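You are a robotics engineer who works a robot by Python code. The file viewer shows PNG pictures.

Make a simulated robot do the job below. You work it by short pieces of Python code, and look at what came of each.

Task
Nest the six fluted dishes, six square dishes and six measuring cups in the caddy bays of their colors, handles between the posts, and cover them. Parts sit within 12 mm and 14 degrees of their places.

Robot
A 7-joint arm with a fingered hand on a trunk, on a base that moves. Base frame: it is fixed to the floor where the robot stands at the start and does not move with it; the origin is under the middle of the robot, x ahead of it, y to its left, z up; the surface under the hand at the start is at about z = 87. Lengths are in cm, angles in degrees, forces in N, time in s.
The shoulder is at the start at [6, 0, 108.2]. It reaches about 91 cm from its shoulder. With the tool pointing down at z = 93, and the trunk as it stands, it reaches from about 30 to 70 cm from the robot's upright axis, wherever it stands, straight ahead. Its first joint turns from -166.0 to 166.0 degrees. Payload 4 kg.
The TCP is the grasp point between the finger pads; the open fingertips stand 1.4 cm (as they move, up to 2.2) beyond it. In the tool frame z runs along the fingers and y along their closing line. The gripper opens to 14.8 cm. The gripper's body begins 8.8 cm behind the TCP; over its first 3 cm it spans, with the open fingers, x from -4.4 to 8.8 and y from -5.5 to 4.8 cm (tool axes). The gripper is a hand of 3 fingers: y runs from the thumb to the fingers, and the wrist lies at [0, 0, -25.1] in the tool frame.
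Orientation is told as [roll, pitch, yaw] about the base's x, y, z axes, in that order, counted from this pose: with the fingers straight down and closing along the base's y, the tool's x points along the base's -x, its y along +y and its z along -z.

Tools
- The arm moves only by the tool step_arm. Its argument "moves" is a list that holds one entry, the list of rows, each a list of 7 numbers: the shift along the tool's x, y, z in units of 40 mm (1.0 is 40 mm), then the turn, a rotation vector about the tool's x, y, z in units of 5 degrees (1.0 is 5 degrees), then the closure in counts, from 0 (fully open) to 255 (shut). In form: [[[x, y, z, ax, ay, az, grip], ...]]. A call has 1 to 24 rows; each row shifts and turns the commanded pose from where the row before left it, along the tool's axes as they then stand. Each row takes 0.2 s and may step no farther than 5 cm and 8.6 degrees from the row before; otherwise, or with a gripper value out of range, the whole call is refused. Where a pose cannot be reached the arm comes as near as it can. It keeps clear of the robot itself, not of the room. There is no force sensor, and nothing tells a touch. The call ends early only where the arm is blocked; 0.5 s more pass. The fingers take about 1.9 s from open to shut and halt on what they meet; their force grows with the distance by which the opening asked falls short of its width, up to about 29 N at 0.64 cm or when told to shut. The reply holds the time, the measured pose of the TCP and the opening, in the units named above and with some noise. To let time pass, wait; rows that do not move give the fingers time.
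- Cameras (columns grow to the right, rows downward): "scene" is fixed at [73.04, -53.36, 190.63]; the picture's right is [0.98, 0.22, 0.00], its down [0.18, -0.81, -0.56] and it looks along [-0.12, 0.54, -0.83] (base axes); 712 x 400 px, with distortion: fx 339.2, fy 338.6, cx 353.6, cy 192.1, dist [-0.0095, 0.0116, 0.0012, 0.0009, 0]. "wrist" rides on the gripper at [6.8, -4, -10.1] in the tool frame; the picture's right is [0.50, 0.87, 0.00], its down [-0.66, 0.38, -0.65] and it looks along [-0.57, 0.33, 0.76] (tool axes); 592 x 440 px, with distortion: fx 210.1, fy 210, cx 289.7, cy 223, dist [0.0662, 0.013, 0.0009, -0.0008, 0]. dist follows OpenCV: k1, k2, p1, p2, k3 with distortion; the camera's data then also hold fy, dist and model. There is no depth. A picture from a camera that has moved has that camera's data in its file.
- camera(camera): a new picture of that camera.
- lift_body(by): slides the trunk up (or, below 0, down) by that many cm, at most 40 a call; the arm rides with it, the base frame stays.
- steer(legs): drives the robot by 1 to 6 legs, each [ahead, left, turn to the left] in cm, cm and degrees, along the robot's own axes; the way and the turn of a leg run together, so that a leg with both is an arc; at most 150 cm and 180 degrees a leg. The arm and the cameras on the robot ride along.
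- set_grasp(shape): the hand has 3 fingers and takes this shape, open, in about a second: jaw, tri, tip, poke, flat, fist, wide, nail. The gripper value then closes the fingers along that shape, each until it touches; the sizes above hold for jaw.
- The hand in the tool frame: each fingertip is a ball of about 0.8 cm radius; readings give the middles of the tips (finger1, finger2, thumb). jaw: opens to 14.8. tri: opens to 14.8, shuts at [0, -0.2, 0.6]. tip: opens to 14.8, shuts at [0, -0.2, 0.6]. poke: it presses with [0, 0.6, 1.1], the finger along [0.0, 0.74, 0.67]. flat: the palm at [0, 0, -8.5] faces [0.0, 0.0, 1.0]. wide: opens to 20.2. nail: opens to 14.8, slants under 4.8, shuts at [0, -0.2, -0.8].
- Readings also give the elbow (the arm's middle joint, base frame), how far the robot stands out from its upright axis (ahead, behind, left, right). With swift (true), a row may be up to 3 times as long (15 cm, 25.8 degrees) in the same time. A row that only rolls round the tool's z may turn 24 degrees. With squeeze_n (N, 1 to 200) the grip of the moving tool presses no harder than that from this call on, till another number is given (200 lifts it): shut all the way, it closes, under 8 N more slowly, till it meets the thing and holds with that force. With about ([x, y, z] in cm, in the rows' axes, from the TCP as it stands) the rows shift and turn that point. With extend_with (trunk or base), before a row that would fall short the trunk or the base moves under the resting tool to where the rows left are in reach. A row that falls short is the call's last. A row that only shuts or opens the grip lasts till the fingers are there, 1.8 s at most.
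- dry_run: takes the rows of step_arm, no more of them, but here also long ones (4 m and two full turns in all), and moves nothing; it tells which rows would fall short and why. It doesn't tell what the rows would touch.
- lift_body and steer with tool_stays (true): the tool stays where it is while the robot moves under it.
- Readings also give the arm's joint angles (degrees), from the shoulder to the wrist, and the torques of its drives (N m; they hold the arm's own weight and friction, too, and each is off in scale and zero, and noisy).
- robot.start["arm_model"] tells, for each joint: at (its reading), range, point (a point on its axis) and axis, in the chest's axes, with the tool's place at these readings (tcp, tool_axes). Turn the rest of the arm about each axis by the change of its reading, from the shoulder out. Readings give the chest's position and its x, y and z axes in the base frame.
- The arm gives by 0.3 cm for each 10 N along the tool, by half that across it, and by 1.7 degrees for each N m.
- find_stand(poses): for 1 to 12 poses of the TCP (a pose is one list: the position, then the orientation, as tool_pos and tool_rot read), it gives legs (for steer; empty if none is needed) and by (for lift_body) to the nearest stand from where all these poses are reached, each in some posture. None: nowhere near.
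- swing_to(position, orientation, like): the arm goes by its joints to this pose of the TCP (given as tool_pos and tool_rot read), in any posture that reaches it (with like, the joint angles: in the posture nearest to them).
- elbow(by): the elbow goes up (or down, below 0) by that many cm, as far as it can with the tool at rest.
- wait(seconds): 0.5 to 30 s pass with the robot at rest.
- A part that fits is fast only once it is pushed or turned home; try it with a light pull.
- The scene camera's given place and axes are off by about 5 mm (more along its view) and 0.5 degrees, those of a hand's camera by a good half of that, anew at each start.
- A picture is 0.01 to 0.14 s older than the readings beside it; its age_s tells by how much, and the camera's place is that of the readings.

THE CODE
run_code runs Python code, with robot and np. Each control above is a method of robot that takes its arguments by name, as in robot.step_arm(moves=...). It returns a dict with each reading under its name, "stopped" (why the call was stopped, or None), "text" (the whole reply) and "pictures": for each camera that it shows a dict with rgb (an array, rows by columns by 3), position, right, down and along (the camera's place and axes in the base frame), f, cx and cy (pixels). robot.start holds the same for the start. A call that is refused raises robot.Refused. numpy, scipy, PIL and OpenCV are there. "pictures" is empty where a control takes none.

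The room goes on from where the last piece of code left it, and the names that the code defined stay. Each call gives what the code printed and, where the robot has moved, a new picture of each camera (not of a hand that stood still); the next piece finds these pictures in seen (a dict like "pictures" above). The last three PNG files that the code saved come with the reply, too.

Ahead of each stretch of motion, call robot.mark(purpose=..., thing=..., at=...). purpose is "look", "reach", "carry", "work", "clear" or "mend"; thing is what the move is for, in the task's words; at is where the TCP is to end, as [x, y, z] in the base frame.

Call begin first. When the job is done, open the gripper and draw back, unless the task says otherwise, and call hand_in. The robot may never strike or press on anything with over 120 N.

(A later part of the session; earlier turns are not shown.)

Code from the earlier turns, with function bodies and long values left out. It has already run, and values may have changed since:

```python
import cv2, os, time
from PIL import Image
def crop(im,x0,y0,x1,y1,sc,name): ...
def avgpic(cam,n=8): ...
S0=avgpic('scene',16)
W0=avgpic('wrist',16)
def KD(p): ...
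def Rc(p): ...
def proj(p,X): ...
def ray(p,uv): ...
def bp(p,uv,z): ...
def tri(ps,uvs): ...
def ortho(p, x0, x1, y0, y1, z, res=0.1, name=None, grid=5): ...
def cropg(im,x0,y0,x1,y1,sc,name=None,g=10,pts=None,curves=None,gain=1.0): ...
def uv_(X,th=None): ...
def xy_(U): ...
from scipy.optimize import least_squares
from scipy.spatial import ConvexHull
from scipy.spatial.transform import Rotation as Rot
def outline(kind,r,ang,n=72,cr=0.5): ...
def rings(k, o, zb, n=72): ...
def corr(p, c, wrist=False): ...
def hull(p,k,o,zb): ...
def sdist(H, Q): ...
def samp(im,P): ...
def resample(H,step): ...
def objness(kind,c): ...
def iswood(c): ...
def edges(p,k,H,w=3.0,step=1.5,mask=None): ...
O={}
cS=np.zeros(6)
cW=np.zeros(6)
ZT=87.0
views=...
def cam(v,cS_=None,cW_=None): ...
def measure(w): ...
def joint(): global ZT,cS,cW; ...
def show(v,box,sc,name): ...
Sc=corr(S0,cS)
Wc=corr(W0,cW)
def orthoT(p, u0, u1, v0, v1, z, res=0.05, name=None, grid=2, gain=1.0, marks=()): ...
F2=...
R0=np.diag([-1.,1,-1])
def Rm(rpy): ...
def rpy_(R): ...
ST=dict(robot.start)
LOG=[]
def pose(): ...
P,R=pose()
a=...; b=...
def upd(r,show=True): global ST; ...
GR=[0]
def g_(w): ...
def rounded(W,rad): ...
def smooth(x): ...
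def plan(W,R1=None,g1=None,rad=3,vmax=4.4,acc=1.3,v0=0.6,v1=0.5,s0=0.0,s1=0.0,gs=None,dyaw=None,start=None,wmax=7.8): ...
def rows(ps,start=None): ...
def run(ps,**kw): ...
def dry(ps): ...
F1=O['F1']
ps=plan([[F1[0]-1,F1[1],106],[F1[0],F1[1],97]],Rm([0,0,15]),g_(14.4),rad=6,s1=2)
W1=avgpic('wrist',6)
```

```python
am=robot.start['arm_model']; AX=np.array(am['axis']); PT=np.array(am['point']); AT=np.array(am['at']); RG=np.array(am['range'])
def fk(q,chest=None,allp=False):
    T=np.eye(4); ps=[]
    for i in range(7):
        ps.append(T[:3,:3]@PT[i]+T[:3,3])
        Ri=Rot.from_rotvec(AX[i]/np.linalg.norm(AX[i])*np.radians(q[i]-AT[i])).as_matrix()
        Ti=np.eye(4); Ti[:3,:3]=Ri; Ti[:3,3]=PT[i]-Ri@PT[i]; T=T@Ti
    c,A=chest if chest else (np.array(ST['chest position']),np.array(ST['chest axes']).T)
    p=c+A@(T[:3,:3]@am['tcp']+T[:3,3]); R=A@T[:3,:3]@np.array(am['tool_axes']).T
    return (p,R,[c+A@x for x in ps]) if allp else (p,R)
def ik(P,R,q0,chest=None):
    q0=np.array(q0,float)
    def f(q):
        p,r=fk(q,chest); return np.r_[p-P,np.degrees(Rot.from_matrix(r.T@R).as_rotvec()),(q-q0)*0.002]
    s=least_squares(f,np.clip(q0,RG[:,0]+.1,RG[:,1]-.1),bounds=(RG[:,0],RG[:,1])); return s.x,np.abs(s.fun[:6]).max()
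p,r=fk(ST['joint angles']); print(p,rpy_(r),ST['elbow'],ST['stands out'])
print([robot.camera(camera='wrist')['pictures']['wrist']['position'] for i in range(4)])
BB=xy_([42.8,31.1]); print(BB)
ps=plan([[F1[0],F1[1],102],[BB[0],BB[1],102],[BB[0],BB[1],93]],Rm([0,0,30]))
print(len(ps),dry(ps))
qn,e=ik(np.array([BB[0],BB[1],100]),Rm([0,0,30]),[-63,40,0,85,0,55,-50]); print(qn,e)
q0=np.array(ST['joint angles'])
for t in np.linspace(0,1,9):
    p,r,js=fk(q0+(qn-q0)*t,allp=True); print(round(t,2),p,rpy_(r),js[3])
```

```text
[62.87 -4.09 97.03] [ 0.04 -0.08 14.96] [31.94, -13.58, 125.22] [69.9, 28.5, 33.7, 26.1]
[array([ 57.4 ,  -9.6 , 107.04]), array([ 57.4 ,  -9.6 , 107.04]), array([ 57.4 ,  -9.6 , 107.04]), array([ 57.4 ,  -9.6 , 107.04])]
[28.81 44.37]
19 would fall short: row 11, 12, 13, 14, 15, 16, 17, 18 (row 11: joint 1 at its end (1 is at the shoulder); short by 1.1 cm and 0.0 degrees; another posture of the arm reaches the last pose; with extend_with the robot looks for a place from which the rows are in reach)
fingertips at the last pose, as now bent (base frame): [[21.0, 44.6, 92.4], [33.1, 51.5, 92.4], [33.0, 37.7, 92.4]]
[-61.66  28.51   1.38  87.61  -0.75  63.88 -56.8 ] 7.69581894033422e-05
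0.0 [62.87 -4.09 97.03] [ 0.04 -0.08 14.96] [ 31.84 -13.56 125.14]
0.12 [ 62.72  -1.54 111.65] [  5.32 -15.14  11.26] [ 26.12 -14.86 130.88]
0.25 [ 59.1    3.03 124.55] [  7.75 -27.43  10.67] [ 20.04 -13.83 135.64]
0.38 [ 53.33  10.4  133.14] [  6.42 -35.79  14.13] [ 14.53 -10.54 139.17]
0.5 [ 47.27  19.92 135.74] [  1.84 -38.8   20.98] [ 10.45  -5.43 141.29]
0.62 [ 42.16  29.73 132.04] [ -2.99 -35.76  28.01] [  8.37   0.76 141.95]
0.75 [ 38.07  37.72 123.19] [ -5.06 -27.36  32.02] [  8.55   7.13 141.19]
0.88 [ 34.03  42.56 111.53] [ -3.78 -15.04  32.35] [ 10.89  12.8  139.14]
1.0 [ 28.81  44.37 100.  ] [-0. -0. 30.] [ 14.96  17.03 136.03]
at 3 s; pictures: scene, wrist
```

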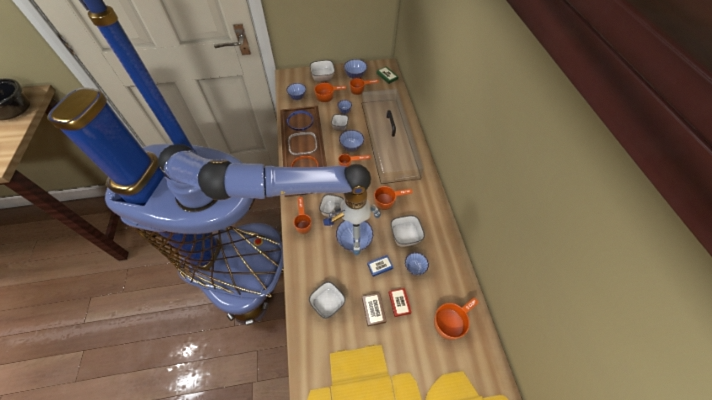

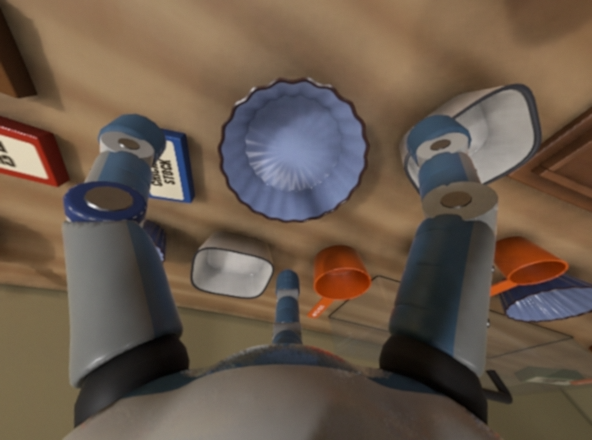

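```python
for mid in ([36,8,108],[34,12,110],[33,8,108],[35,0,110],[30,14,106],[32,10,104],[36,10,114]):
    ps=plan([[F1[0]-2,F1[1],103],mid,[BB[0],BB[1],103],[BB[0],BB[1],95]],Rm([0,0,30]),rad=5)
    print(mid,len(ps),dry(ps).split('\n')[0])
def ridge(p,C,w=6,step=2,mask=None,dark=True,thr=6,sig=1.0):
    from scipy.ndimage import gaussian_filter1d
    H=C[ConvexHull(C).vertices]; P,N=resample(H,step); s=np.arange(-w-4,w+4.01,0.25)
    im=p.get('rgbf',p['rgb']).astype(np.float32); c=samp(im,P[:,None]+N[:,None]*s[None,:,None]).mean(-1); out=[]
    for i in range(len(P)):
        if not(3<P[i,0]<im.shape[1]-4 and 3<P[i,1]<im.shape[0]-4): continue
        if mask is not None and mask[int(P[i,1]),int(P[i,0])]: continue
        f=gaussian_filter1d(c[i],sig*4)*(1 if dark else -1); k=12
        g=np.minimum(f[:-2*k],f[2*k:])-f[k:-k]; ss=s[k:-k]; g2=(f[:-2*k]+f[2*k:])/2-f[k:-k]
        j=np.argmax(np.where(np.abs(ss)<=w,g2,-1e9))
        if g[j]>thr: out.append(P[i]+N[i]*ss[j])
    return np.array(out).reshape(-1,2)
W1c=corr(W1,cW)
t,b=rings('F1',O['F1'],ZT); E=ridge(W1,proj(W1c,t),7)
for z in (90.3,90.7,91.1):
    X=bp(W1c,E,z); s=least_squares(lambda o:np.hypot(X[:,0]-o[0],X[:,1]-o[1])-o[2],O['F1'][:3],loss='soft_l1',f_scale=.1); print(z,s.x,len(E),s.fun.std(),s.fun.max())
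cropg(W1['rgb'],180,60,400,310,5,'a.png',g=0,pts=E)
```

```text
[36, 8, 108] 21 every row is in reach
[34, 12, 110] 21 every row is in reach
[33, 8, 108] 21 every row is in reach
[35, 0, 110] 22 every row is in reach
[30, 14, 106] 21 every row is in reach
[32, 10, 104] 21 every row is in reach
[36, 10, 114] 21 every row is in reach
90.3 [63.   -3.54  6.11] 223 0.05801635896297172 0.10796085653624665
90.7 [62.86 -3.68  5.97] 223 0.056648583549056414 0.1054121067982754
91.1 [62.73 -3.83  5.82] 223 0.05528082156913174 0.10286387484354265
at 3 s; pictures: scene, wrist, a.png
```

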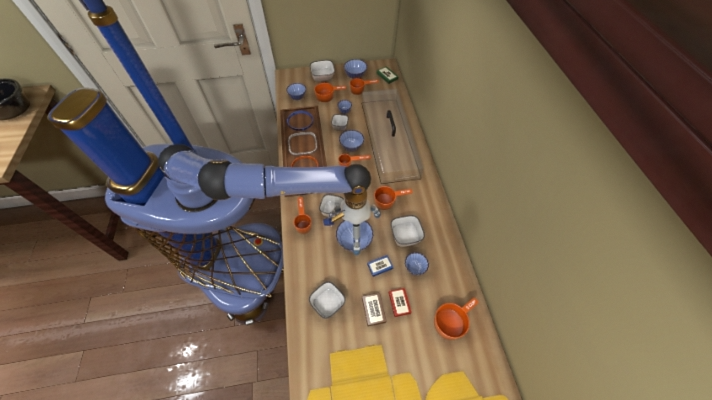

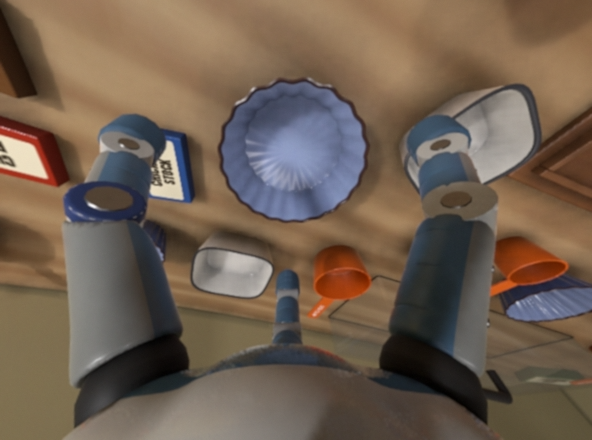

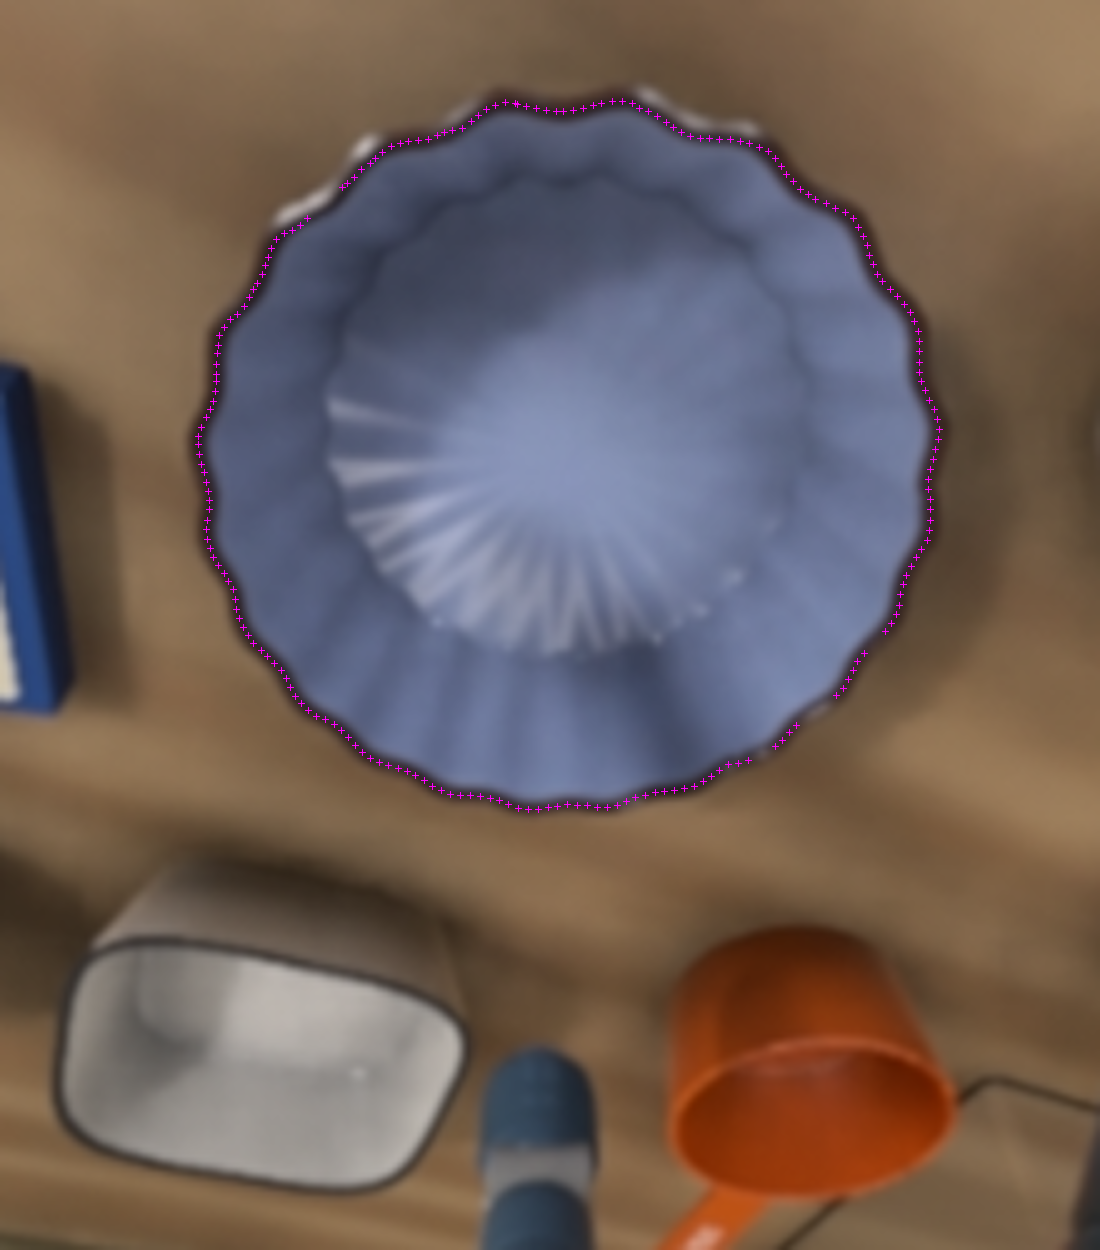

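```python
O['F1'][:2]=[62.87,-3.70]
ps=plan([[62.87,-3.70,90.5]],Rm([0,0,15]),vmax=2.5)
ps.append((ps[-1][0],ps[-1][1],255))
run(ps,squeeze_n=10)
print(ST['joint torques'])
```

```text
t 9.9 pos [62.91, -3.49, 90.54] uv [ 57.48 -25.8 ] rot [-0.1, -0.1, 15.1] w 0.89 stop None 
  tips [[0.97, 0.49, 0.67], [-1.12, 0.64, 0.61], [0.01, -1.54, 0.55]] q [-146.2, -61.5, -120.8, 72.5, -51.9, 73.3, -80.1] base [0.1, 0.32, 0.2] trunk [-51.7, 7.3]
[0.51, 17.62, 4.99, -3.38, 0.03, -0.08, 0.09]
at 10 s; pictures: scene, wrist
```

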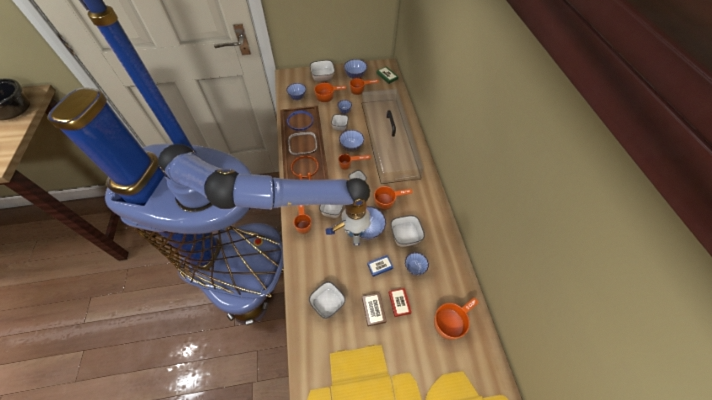

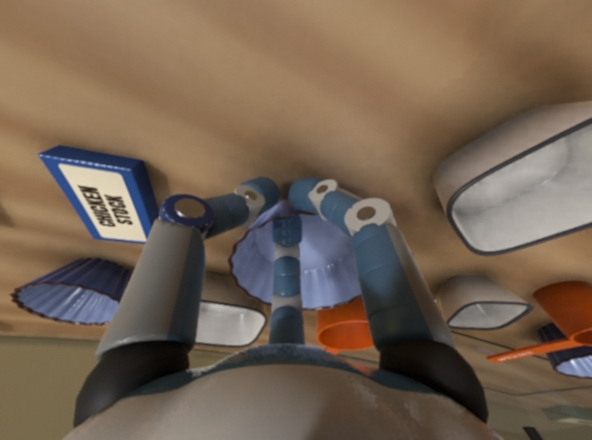

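```python
W2=avgpic('wrist',6); S2p=avgpic('scene',6)
P,R=pose(); tp=P+np.array(ST['fingertips'])@R.T; print(tp)
W2c=corr(W2,cW)
cropg(W2['rgb'],150,140,450,380,5,'a.png',g=20,pts=proj(W2c,tp))
a=cropg(S2p['rgb'],310,165,440,280,8,g=10,pts=proj(Sc,tp)); b=cropg(S0['rgb'],310,165,440,280,8,g=10)
Image.fromarray(np.c_[a.transpose(2,0,1),b.transpose(2,0,1)].transpose(1,2,0)).save('b.png')
views.append(dict(p=W2,cam='W',objs=list(O),mask=None))
show(views[-1],(0,0,592,440),2.5,'c.png')
print(ST['text'])
```

```text
[[61.85 -3.27 89.87]
 [63.83 -2.58 89.93]
 [63.3  -4.98 89.99]]
time_s: 9.9
tool_pos: [62.91, -3.49, 90.54]
tool_rot: [-0.1, -0.1, 15.1]
grip_width: 0.89
shape: jaw
fingertips: [[0.97, 0.49, 0.67], [-1.12, 0.64, 0.61], [0.01, -1.54, 0.55]]
joint angles: [-146.2, -61.5, -120.8, 72.5, -51.9, 73.3, -80.1]
joint torques: [0.51, 17.62, 4.99, -3.38, 0.03, -0.08, 0.09]
elbow: [33.39, -14.38, 122.72]
joints allow a turn about the tool's z of: [260.0, -100.0]
trunk travel left (down, up): [-51.7, 7.3]
robot x, y, heading: [0.1, 0.32, 0.2]
stands out: [68.2, 28.5, 33.8, 26.1]
chest position: [-0.13, 0.04, 108.18]
chest axes: [[1.0, 0.0, -0.0001], [0.0, 1.0, 0.0], [0.0001, 0.0, 1.0]]
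at 10 s; pictures: a.png, c.png
```

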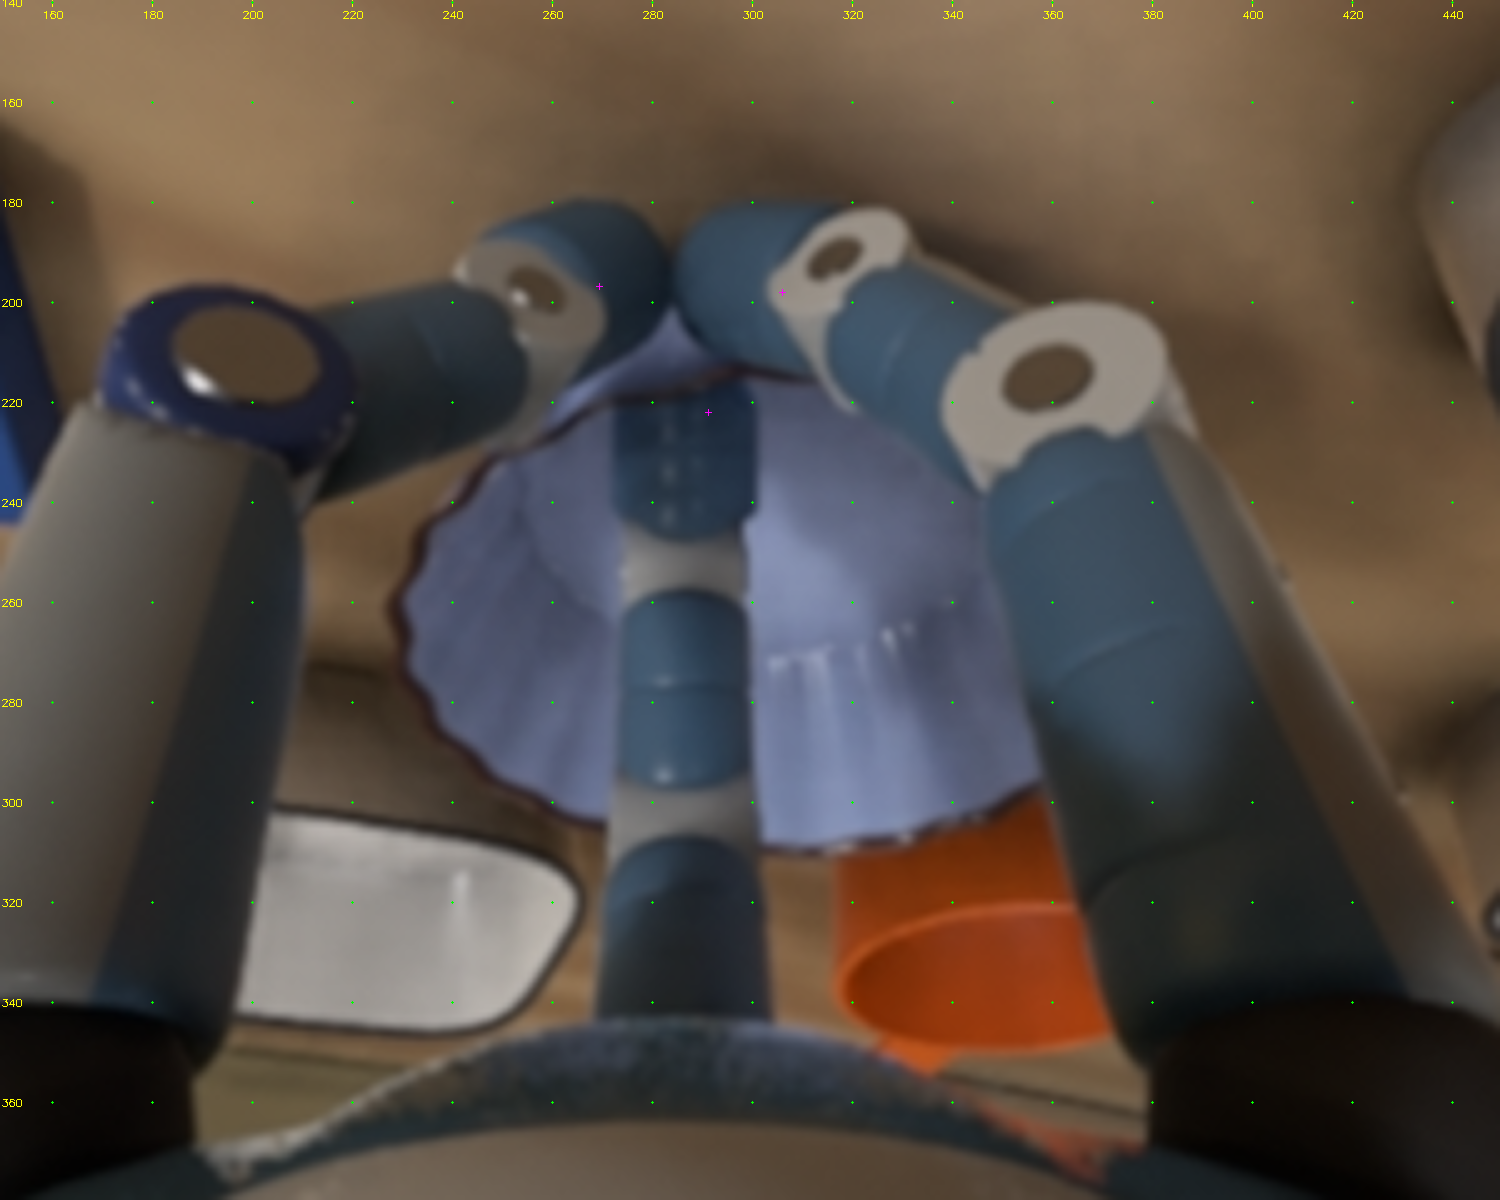

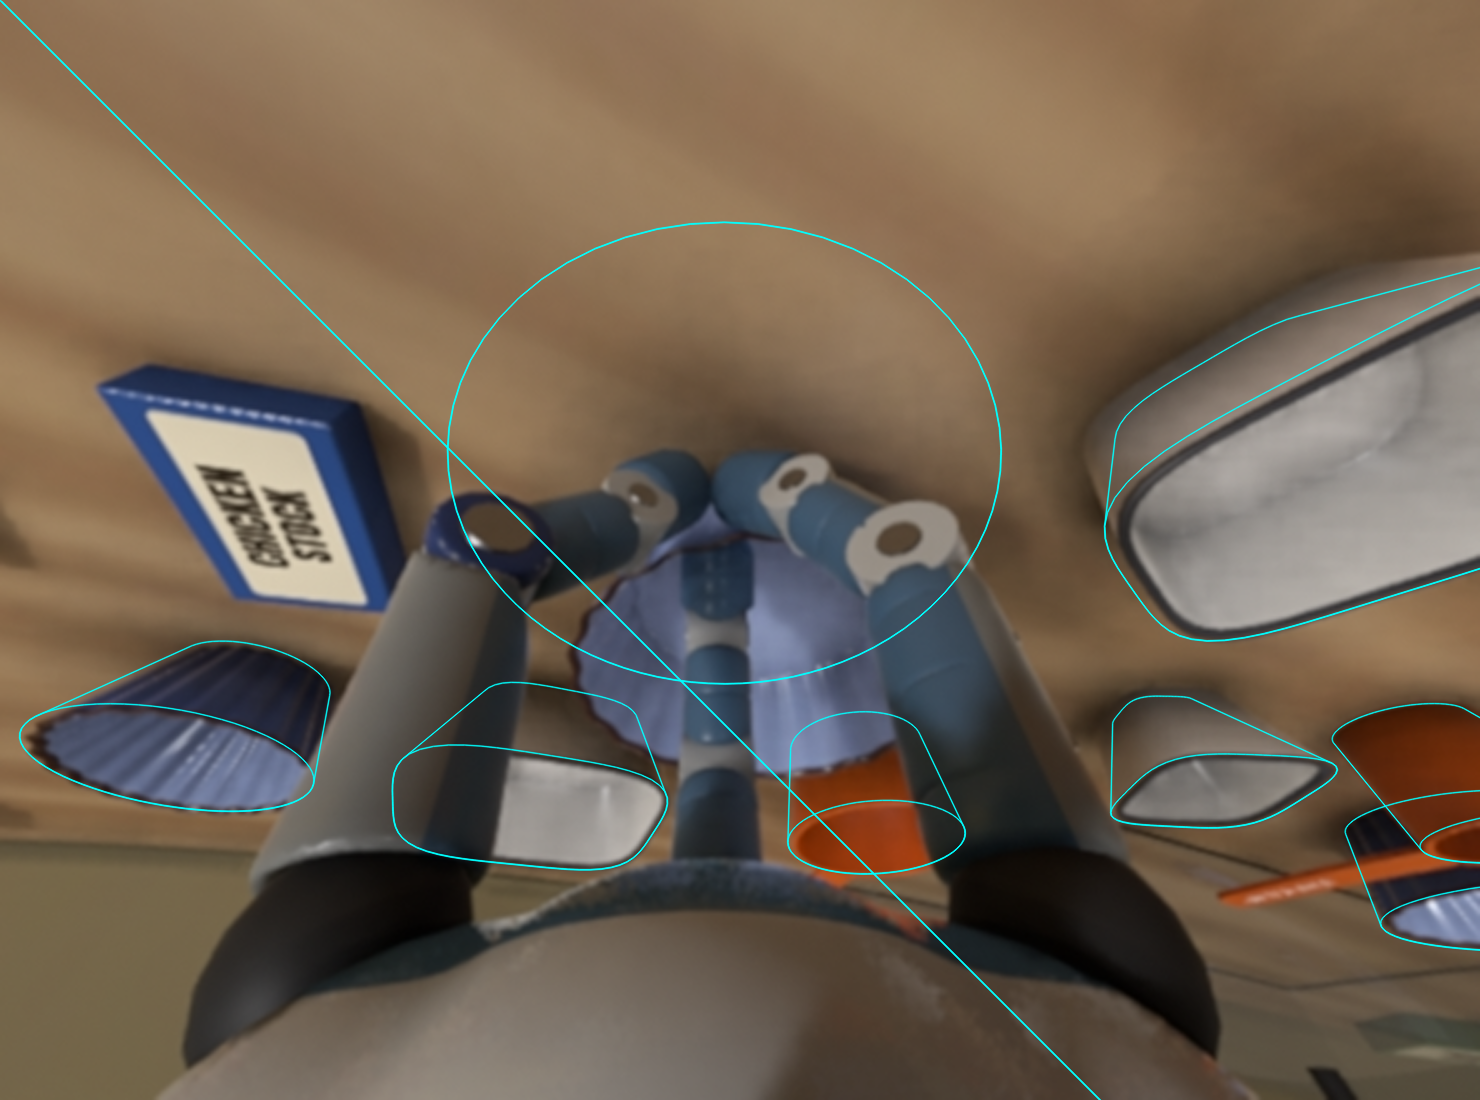

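```python
def circ3(c,tilt,r,n=120):
    Rt=Rot.from_rotvec(np.radians([tilt[0],tilt[1],0])).as_matrix(); t=np.linspace(0,2*np.pi,n,endpoint=False)
    return np.c_[r*np.cos(t),r*np.sin(t),0*t]@Rt.T+c
E=np.array([(272,221),(285,218),(298,214.5),(312,215.5),(258,227.5),(247,231.5),(235,244),(228,261),(231,273),(237,285),(250,297),(266,304),(305,309.5),(317,309.7),(335,305.5),(348,301),(356,296)])
def f(x):
    n=Rot.from_rotvec(np.radians([x[3],x[4],0])).apply([0,0,1]); d=ray(W2c,E); t=((x[:3]-W2c['position'])@n)/(d@n)
    X=W2c['position']+d*t[:,None]; return np.linalg.norm(X-x[:3],axis=1)-5.97
for x0 in ([67,1,90.7,0,0],[67,1,90,-20,20],[67,1,92,20,-20]):
    s=least_squares(f,x0); print(s.x,s.fun.std())
x=least_squares(f,[67,1,90.7,0,0]).x
C=circ3(x[:3],x[3:],5.97)
a=cropg(S2p['rgb'],320,180,430,270,8,g=10,pts=proj(Sc,tp),curves=[proj(Sc,C)]); b=cropg(S2p['rgb'],320,180,430,270,8,g=10)
Image.fromarray(np.concatenate([a,b],1)).save('a.png')
cropg(W2['rgb'],150,140,450,380,4,'b.png',g=20,curves=[proj(W2c,C)])
```

```text
[66.79  1.77 90.31  1.16 -0.1 ] 0.06494310637166545
[ 52.88  -5.23 100.61 -21.57  18.47] 0.0005170641550834596
[66.79  1.77 90.31  1.16 -0.1 ] 0.06494310638082311
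at 10 s; pictures: a.png, b.png
```

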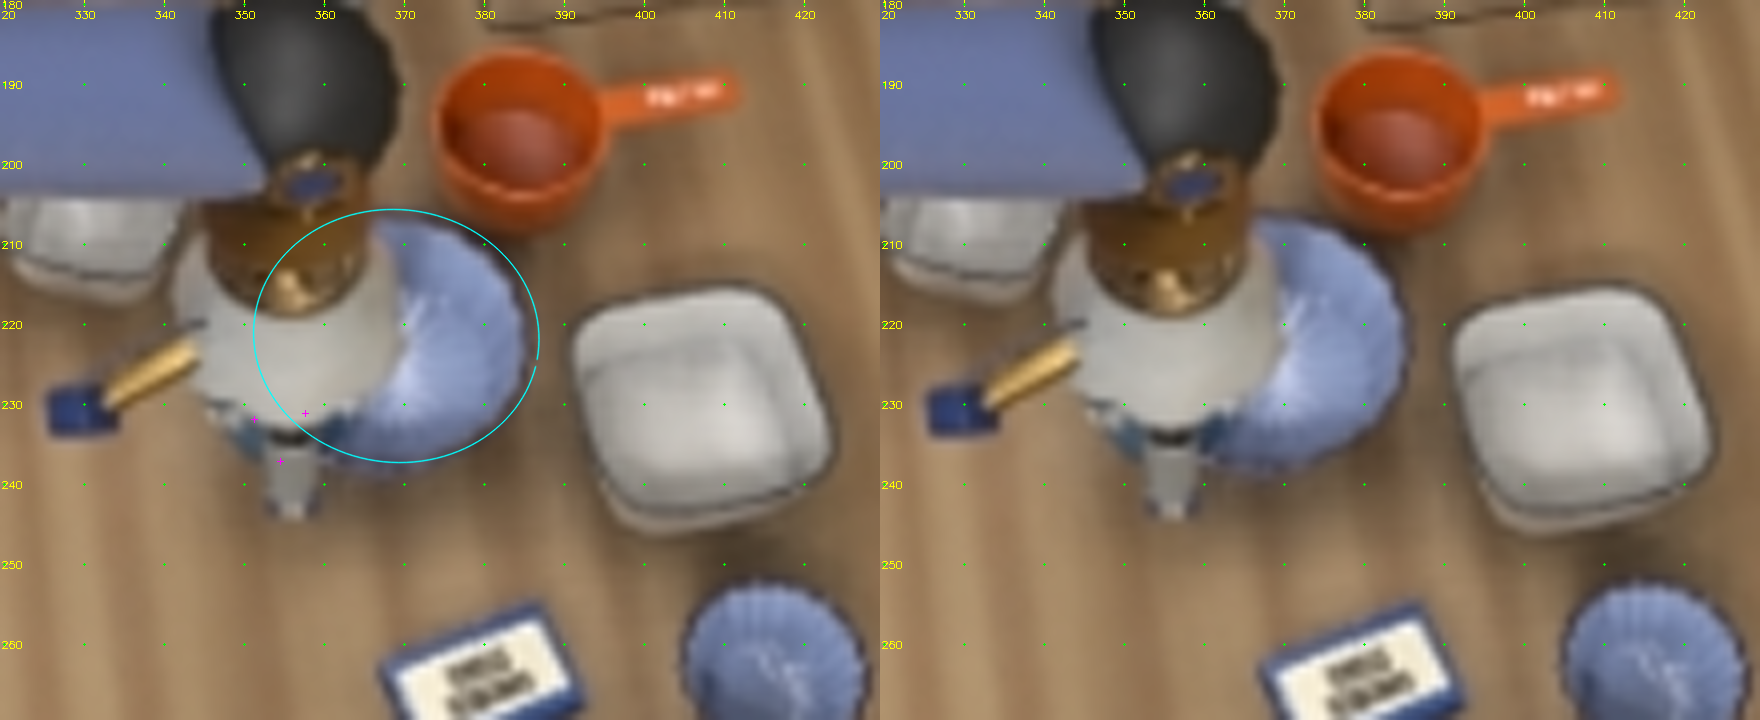

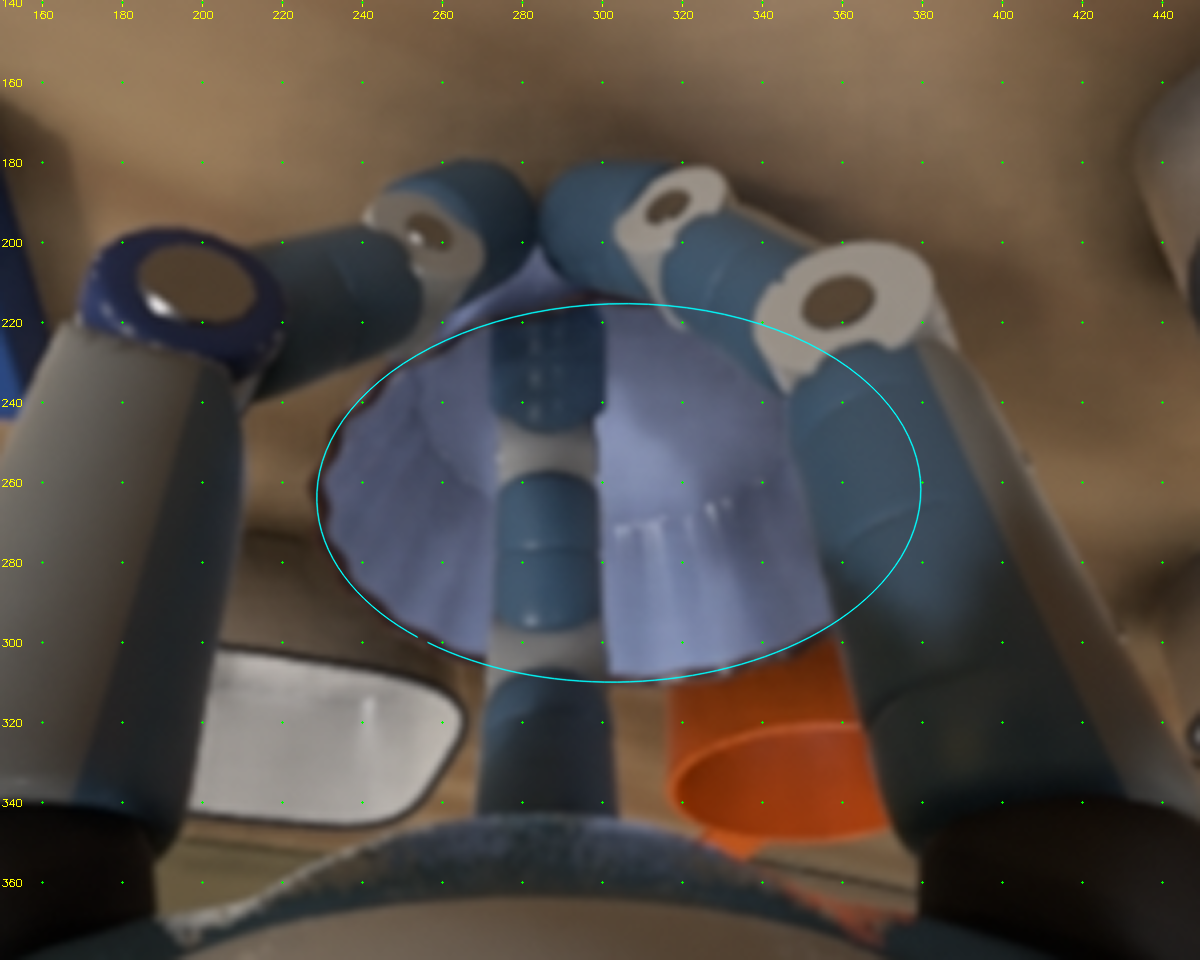

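```python
cw=dict(W0); cw['position']=np.array([6.8,-4,-10.1]); 
Rt=Rm([0,0,0]); 
for k in ('right','down','along'): cw[k]=Rt.T@W0[k]
print(cw['right'],cw['down'],cw['along'], Rt.T@(W0['position']-np.array(robot.start['tool_pos'])))
cwc=corr(cw,cW+np.array([.22,0,0,0,0,0]))
def onplane(px,az,off):
    e=np.array([np.cos(np.radians(az)),np.sin(np.radians(az)),0]); n=np.array([-e[1],e[0],0]); n*=np.sign(n@cwc['position'])
    d=ray(cwc,px)[0]; t=(off-cwc['position']@n)/(d@n); X=cwc['position']+t*d; return np.array([X@e,X[2]])
for nm,th,f1 in [('open',[(126,142.5),(113.5,198.5)],[(441,143),(454.5,199)]),('shut',[(256.5,197.3),(198.5,210.3)],[(316.3,191),(359,215)])]:
    for off in (0.8,1.0):
        print(nm,off,'thumb',[onplane(p,-90,off) for p in th],'f1',[onplane(p,30,off) for p in f1])
tips=np.array(robot.start['fingertips'])
cropg(W0['rgb'],60,90,510,400,3.4,'a.png',g=20,pts=proj(cwc,tips))
```

```text
[ 0.5   0.87 -0.  ] [-0.65  0.38 -0.66] [-0.57  0.33  0.76] [  6.73  -4.09 -10.11]
open 0.8 thumb [array([ 7.86, -1.45]), array([ 6.67, -4.55])] f1 [array([ 7.83, -1.43]), array([ 6.7 , -4.61])]
open 1.0 thumb [array([ 7.73, -1.74]), array([ 6.58, -4.73])] f1 [array([ 7.7 , -1.73]), array([ 6.62, -4.8 ])]
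shut 0.8 thumb [array([ 2.24, -1.15]), array([ 4.39, -3.66])] f1 [array([ 2.34, -0.62]), array([ 3.91, -3.67])]
shut 1.0 thumb [array([ 2.29, -1.44]), array([ 4.38, -3.88])] f1 [array([ 2.4 , -0.95]), array([ 3.92, -3.89])]
at 10 s; pictures: a.png
```

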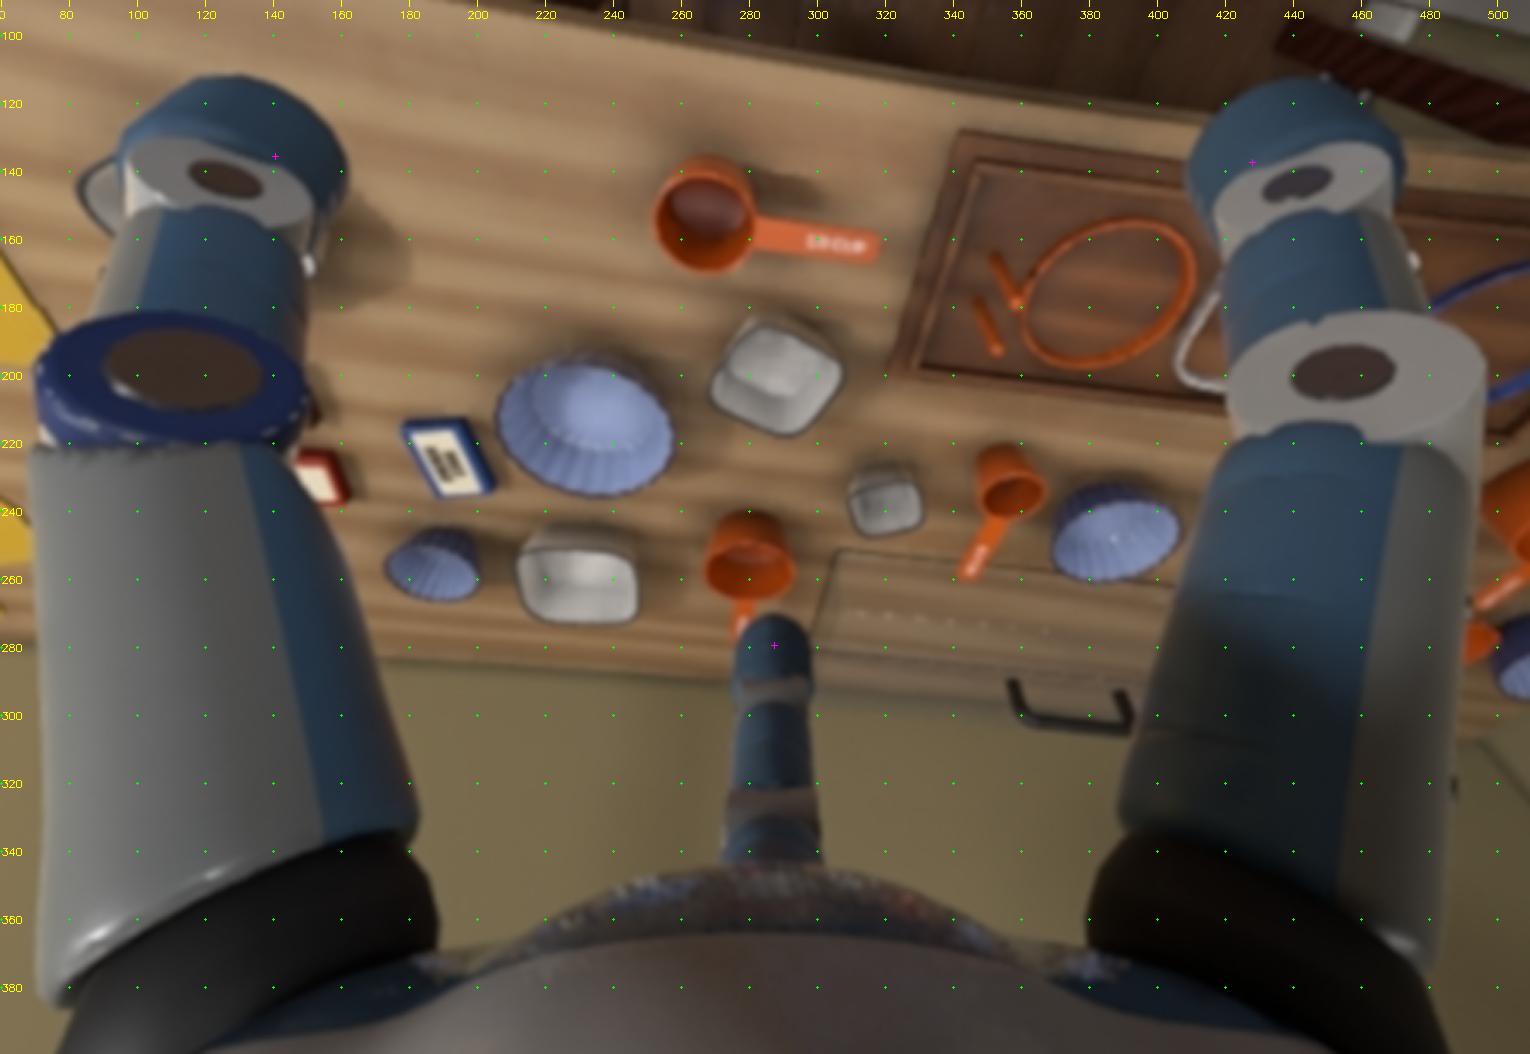

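```python
robot.mark(purpose='mend',thing='largest fluted dish',at=[66.5,1.5,89.8])
P,R=pose()
ps=[(P+[0,0,0.0],R,215),(P+[0,0,0.1],R,185)]
GR[0]=185
ps+=plan([P+[0.3,0.3,4.5],[66.4,1.4,95.0]],Rm([0,0,10]),g_(14.0),vmax=1.6,start=(ps[-1][0],R),s0=2)
print(len(ps)); run(ps)
W3=avgpic('wrist',6); S3p=avgpic('scene',6)
W3c=corr(W3,cW+np.array([.2,0,0,0,0,0]))
O['F1'][:2]=[66.5,1.5]
t,b=rings('F1',O['F1'],ZT); E3=ridge(W3,proj(W3c,t),9)
for z in (90.3,90.7,91.1):
    X=bp(W3c,E3,z); s=least_squares(lambda o:np.hypot(X[:,0]-o[0],X[:,1]-o[1])-o[2],O['F1'][:3],loss='soft_l1',f_scale=.1); print(z,s.x,len(E3),s.fun.std(),s.fun.max())
cropg(W3['rgb'],100,40,500,340,3.5,'a.png',g=0,pts=E3)
```

```text
9
t 12.8 pos [66.59, 1.28, 94.88] uv [ 62.63 -22.67] rot [0.1, 0.2, 9.7] w 10.23 stop None 
  tips [[5.19, 3.03, 0.55], [-5.21, 3.01, 0.59], [0.01, -6.16, 0.55]] q [-157.8, -63.5, -120.7, 55.0, -50.6, 83.4, -76.8] base [0.1, 0.32, 0.2] trunk [-51.7, 7.3]
90.3 [66.33  1.89  6.17] 200 0.12965467190253957 1.6286703631185162
90.7 [66.17  1.74  6.01] 200 0.12620819333593167 1.5853455451735705
91.1 [66.01  1.6   5.85] 200 0.12276182728244948 1.542022426683654
at 13 s; pictures: scene, wrist, a.png
```

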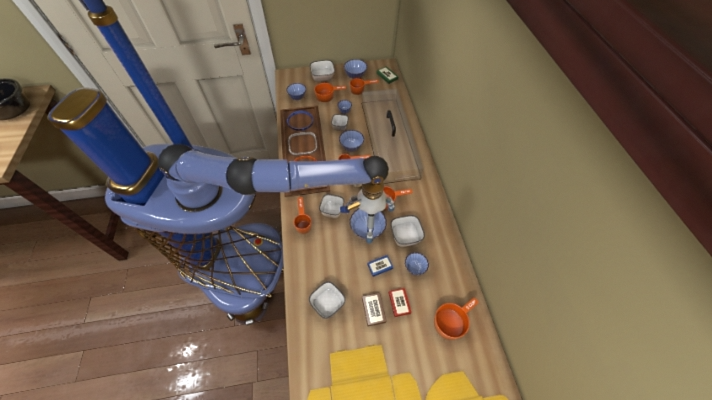

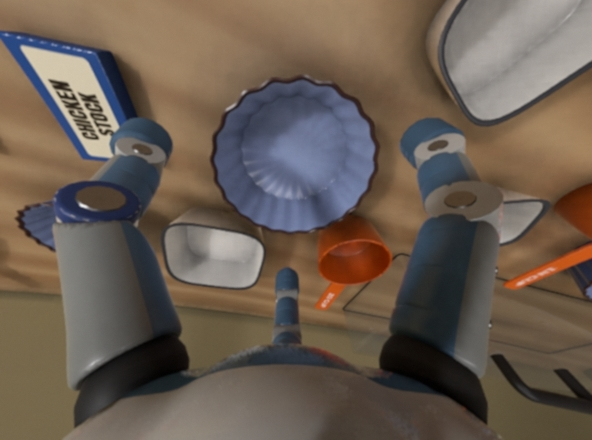

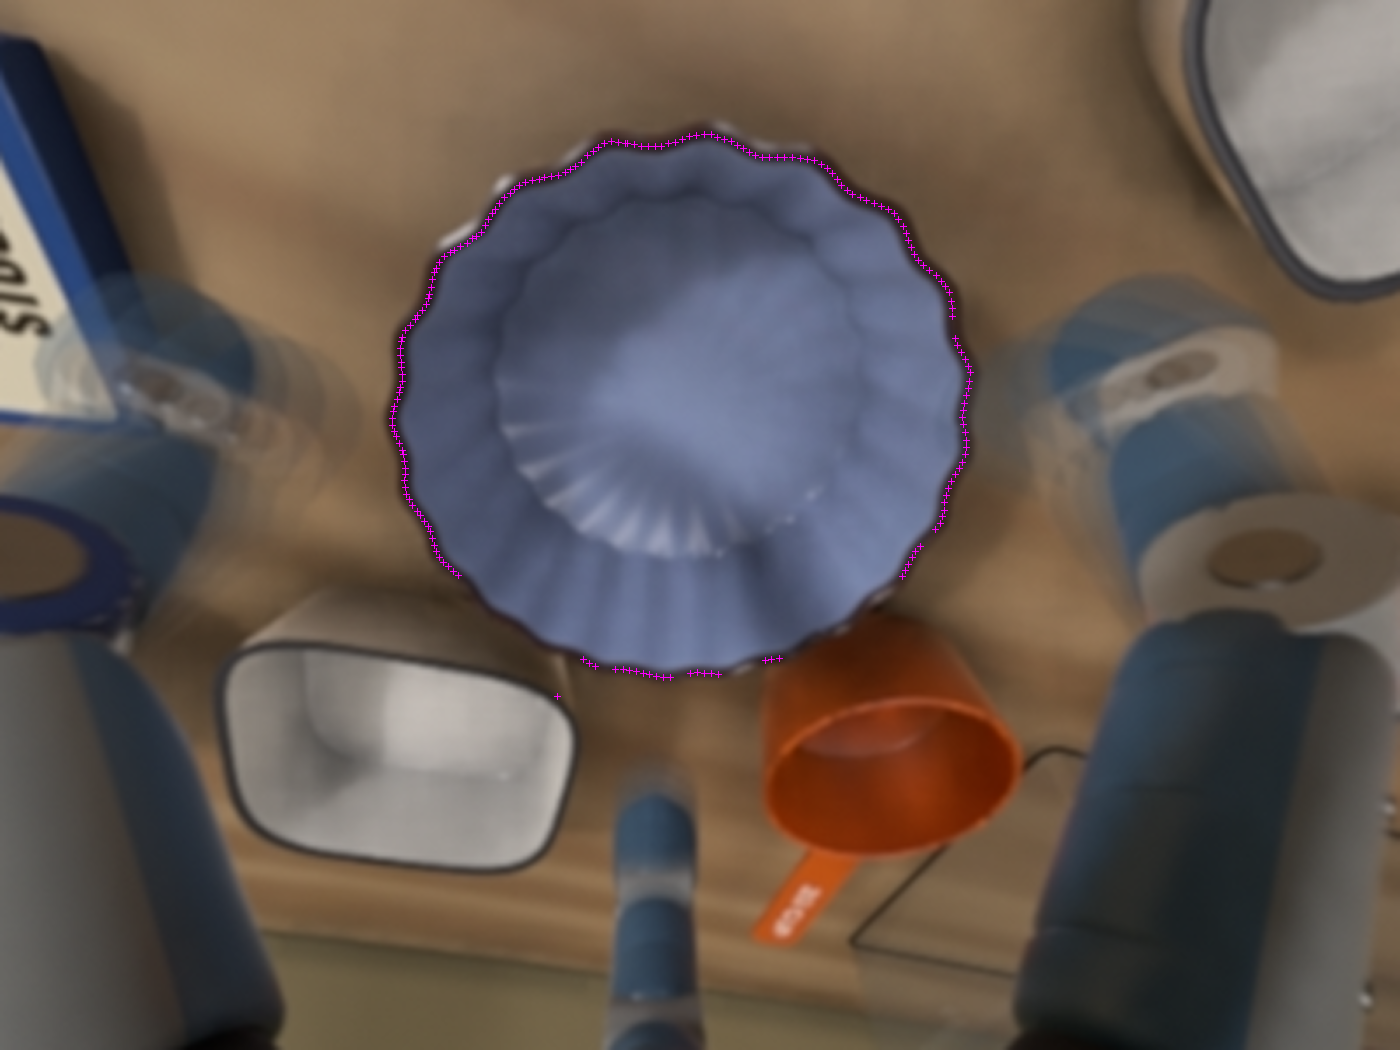

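```python
RM=np.array(am['tool_axes']).T.T@Rc(W0); RM=np.array(am['tool_axes'])@Rc(W0)   # camera axes in the tool frame
PM=np.array([6.8,-4.0,-10.1])
def campose(p):
    R=Rc(p)@RM.T; return p['position']-R@PM,R
for w,c in [(W0,(35.4,-4.12,119.13)),(W1,(63.05,-3.99,96.97)),(W2,(63.02,-3.56,90.44)),(W3,(66.51,1.33,94.90))]:
    p,r=campose(w); print(p,p-c,rpy_(r))
def pose():
    return campose(robot.camera(camera='wrist')['pictures']['wrist'])
def run(ps,start=None,**kw):
    rr=rows(ps,start); r=None
    nc=int(np.ceil(len(rr)/24)); sz=int(np.ceil(len(rr)/nc))
    for i in range(0,len(rr),sz):
        r=robot.step_arm(moves=[rr[i:i+sz]],**kw); GR[0]=rr[i:i+sz][-1][6]
        upd(r,show=(i+sz>=len(rr) or r['stopped']))
        if r['stopped']: raise RuntimeError('stopped: '+str(r['stopped']))
    p,q=pose(); print('  cam pose',p,rpy_(q),'err',p-ps[-1][0],'g',GR[0])
    return r
GR[0]=int(round(g_(14.0)))
cW=cW+np.array([.2,0,0,0,0,0])
O['F1'][:2]=[66.17,1.74]
ps=plan([[66.17,1.74,90.3]],Rm([0,0,10]),vmax=2.5)
run(ps)
P,R=pose()
run([(P,R,g_(11.7))],start=(P,R))
W4=avgpic('wrist',4)
cropg(W4['rgb'],60,60,520,380,3,'a.png',g=20)
```

```text
[ 35.4   -4.06 119.17] [-0.    0.06  0.04] [ 0.01 -0.    0.01]
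[62.94 -3.98 96.94] [-0.11  0.01 -0.03] [-0.06 -0.04 15.07]
[63.01 -3.5  90.34] [-0.01  0.06 -0.1 ] [-0.09 -0.14 14.99]
[66.6   1.41 95.01] [0.09 0.08 0.11] [-0.03  0.25  9.77]
t 14.6 pos [66.06, 1.65, 90.3] uv [ 62.26 -22.13] rot [0.1, 0.2, 9.7] w 14.07 stop None 
  tips [[6.74, 3.9, 0.62], [-6.74, 3.93, 0.62], [-0.06, -7.75, 0.57]] q [-156.4, -66.0, -121.5, 60.5, -52.7, 77.7, -74.0] base [0.1, 0.32, 0.2] trunk [-51.7, 7.3]
  cam pose [66.09  1.76 90.17] [-0.02  0.31  9.83] err [-0.08  0.02 -0.13] g 14
t 16.3 pos [66.07, 1.65, 90.28] uv [ 62.27 -22.14] rot [0.0, 0.1, 9.7] w 11.39 stop None 
  tips [[5.49, 3.15, 0.68], [-5.33, 3.09, 0.75], [-0.03, -6.64, 0.59]] q [-156.4, -66.0, -121.5, 60.5, -52.7, 77.6, -74.0] base [0.1, 0.32, 0.2] trunk [-51.7, 7.3]
  cam pose [66.1   1.76 90.15] [-0.04  0.26  9.83] err [ 0.01 -0.   -0.03] g 53
at 16 s; pictures: scene, wrist, a.png
```

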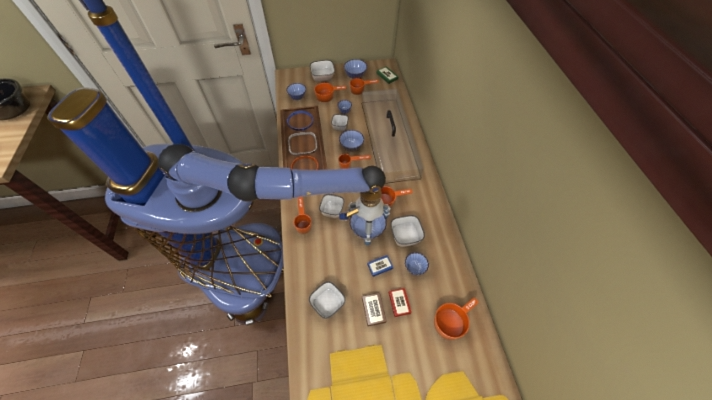

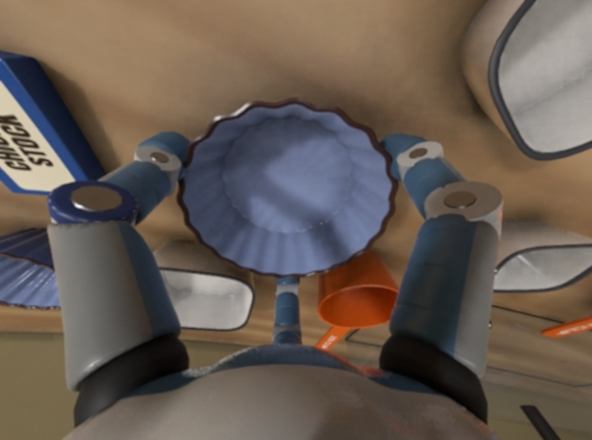

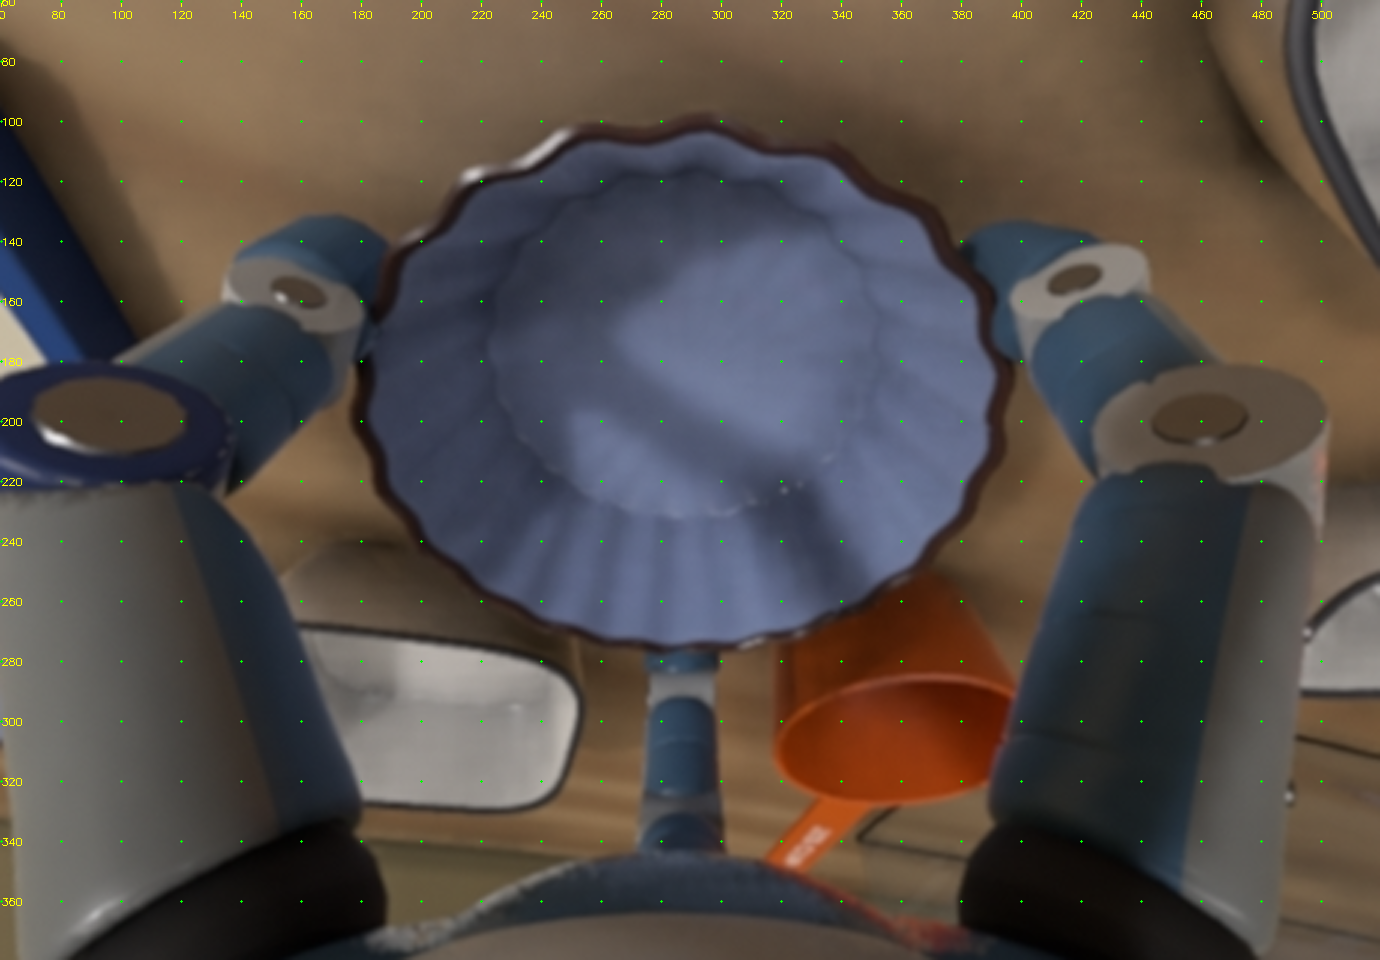

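```python
def fitrim3(W,r,c0,w=8,tilt0=(0,0),fixr=True,thr=6,dark=True,mask=None):
    p=corr(W,cW); x=np.r_[c0,tilt0]
    for ww in (w,4,3):
        E=ridge(W,proj(p,circ3(x[:3],x[3:],r)),ww,thr=thr,dark=dark,mask=mask); d=ray(p,E)
        def f(x):
            n=Rot.from_rotvec(np.radians([x[3],x[4],0])).apply([0,0,1]); t=((x[:3]-p['position'])@n)/(d@n)
            return np.linalg.norm(p['position']+d*t[:,None]-x[:3],axis=1)-r
        s=least_squares(f,x,loss='soft_l1',f_scale=.1); x=s.x
    return x,len(E),np.median(np.abs(s.fun))
for W,c in [(W1,[62.87,-3.7,90.7]),(W3,[66.17,1.74,90.7]),(W4,[66.17,1.74,90.7])]:
    print(fitrim3(W,6.0,c))
cwc=corr(cw,cW)
print('thumb',[onplane(p,-90,.8) for p in [(159,156.7),(96,198)]],'f1',[onplane(p,30,.8) for p in [(417.5,152),(459.5,199)]])
print([np.hypot(*t[:2]) for t in ST['fingertips']],ST['joint torques'])
```

```text
(array([62.74, -3.49, 90.65, -0.89,  0.1 ]), 219, np.float64(0.05347013916290866))
(array([66.14,  1.75, 90.75, -0.82, -0.05]), 198, np.float64(0.04909982623664488))
(array([66.18,  1.79, 90.6 ,  0.26,  0.38]), 178, np.float64(0.04579599050104877))
thumb [array([ 6.73, -1.43]), array([ 6.99, -4.77])] f1 [array([ 7.02, -1.29]), array([ 6.78, -4.67])]
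[np.float64(6.329502350106208), np.float64(6.1609252551869185), np.float64(6.640067770738488)] [-0.37, 19.27, 4.91, -3.35, 0.18, 0.03, 0.08]
at 16 s; pictures: none, as the robot has not moved
```

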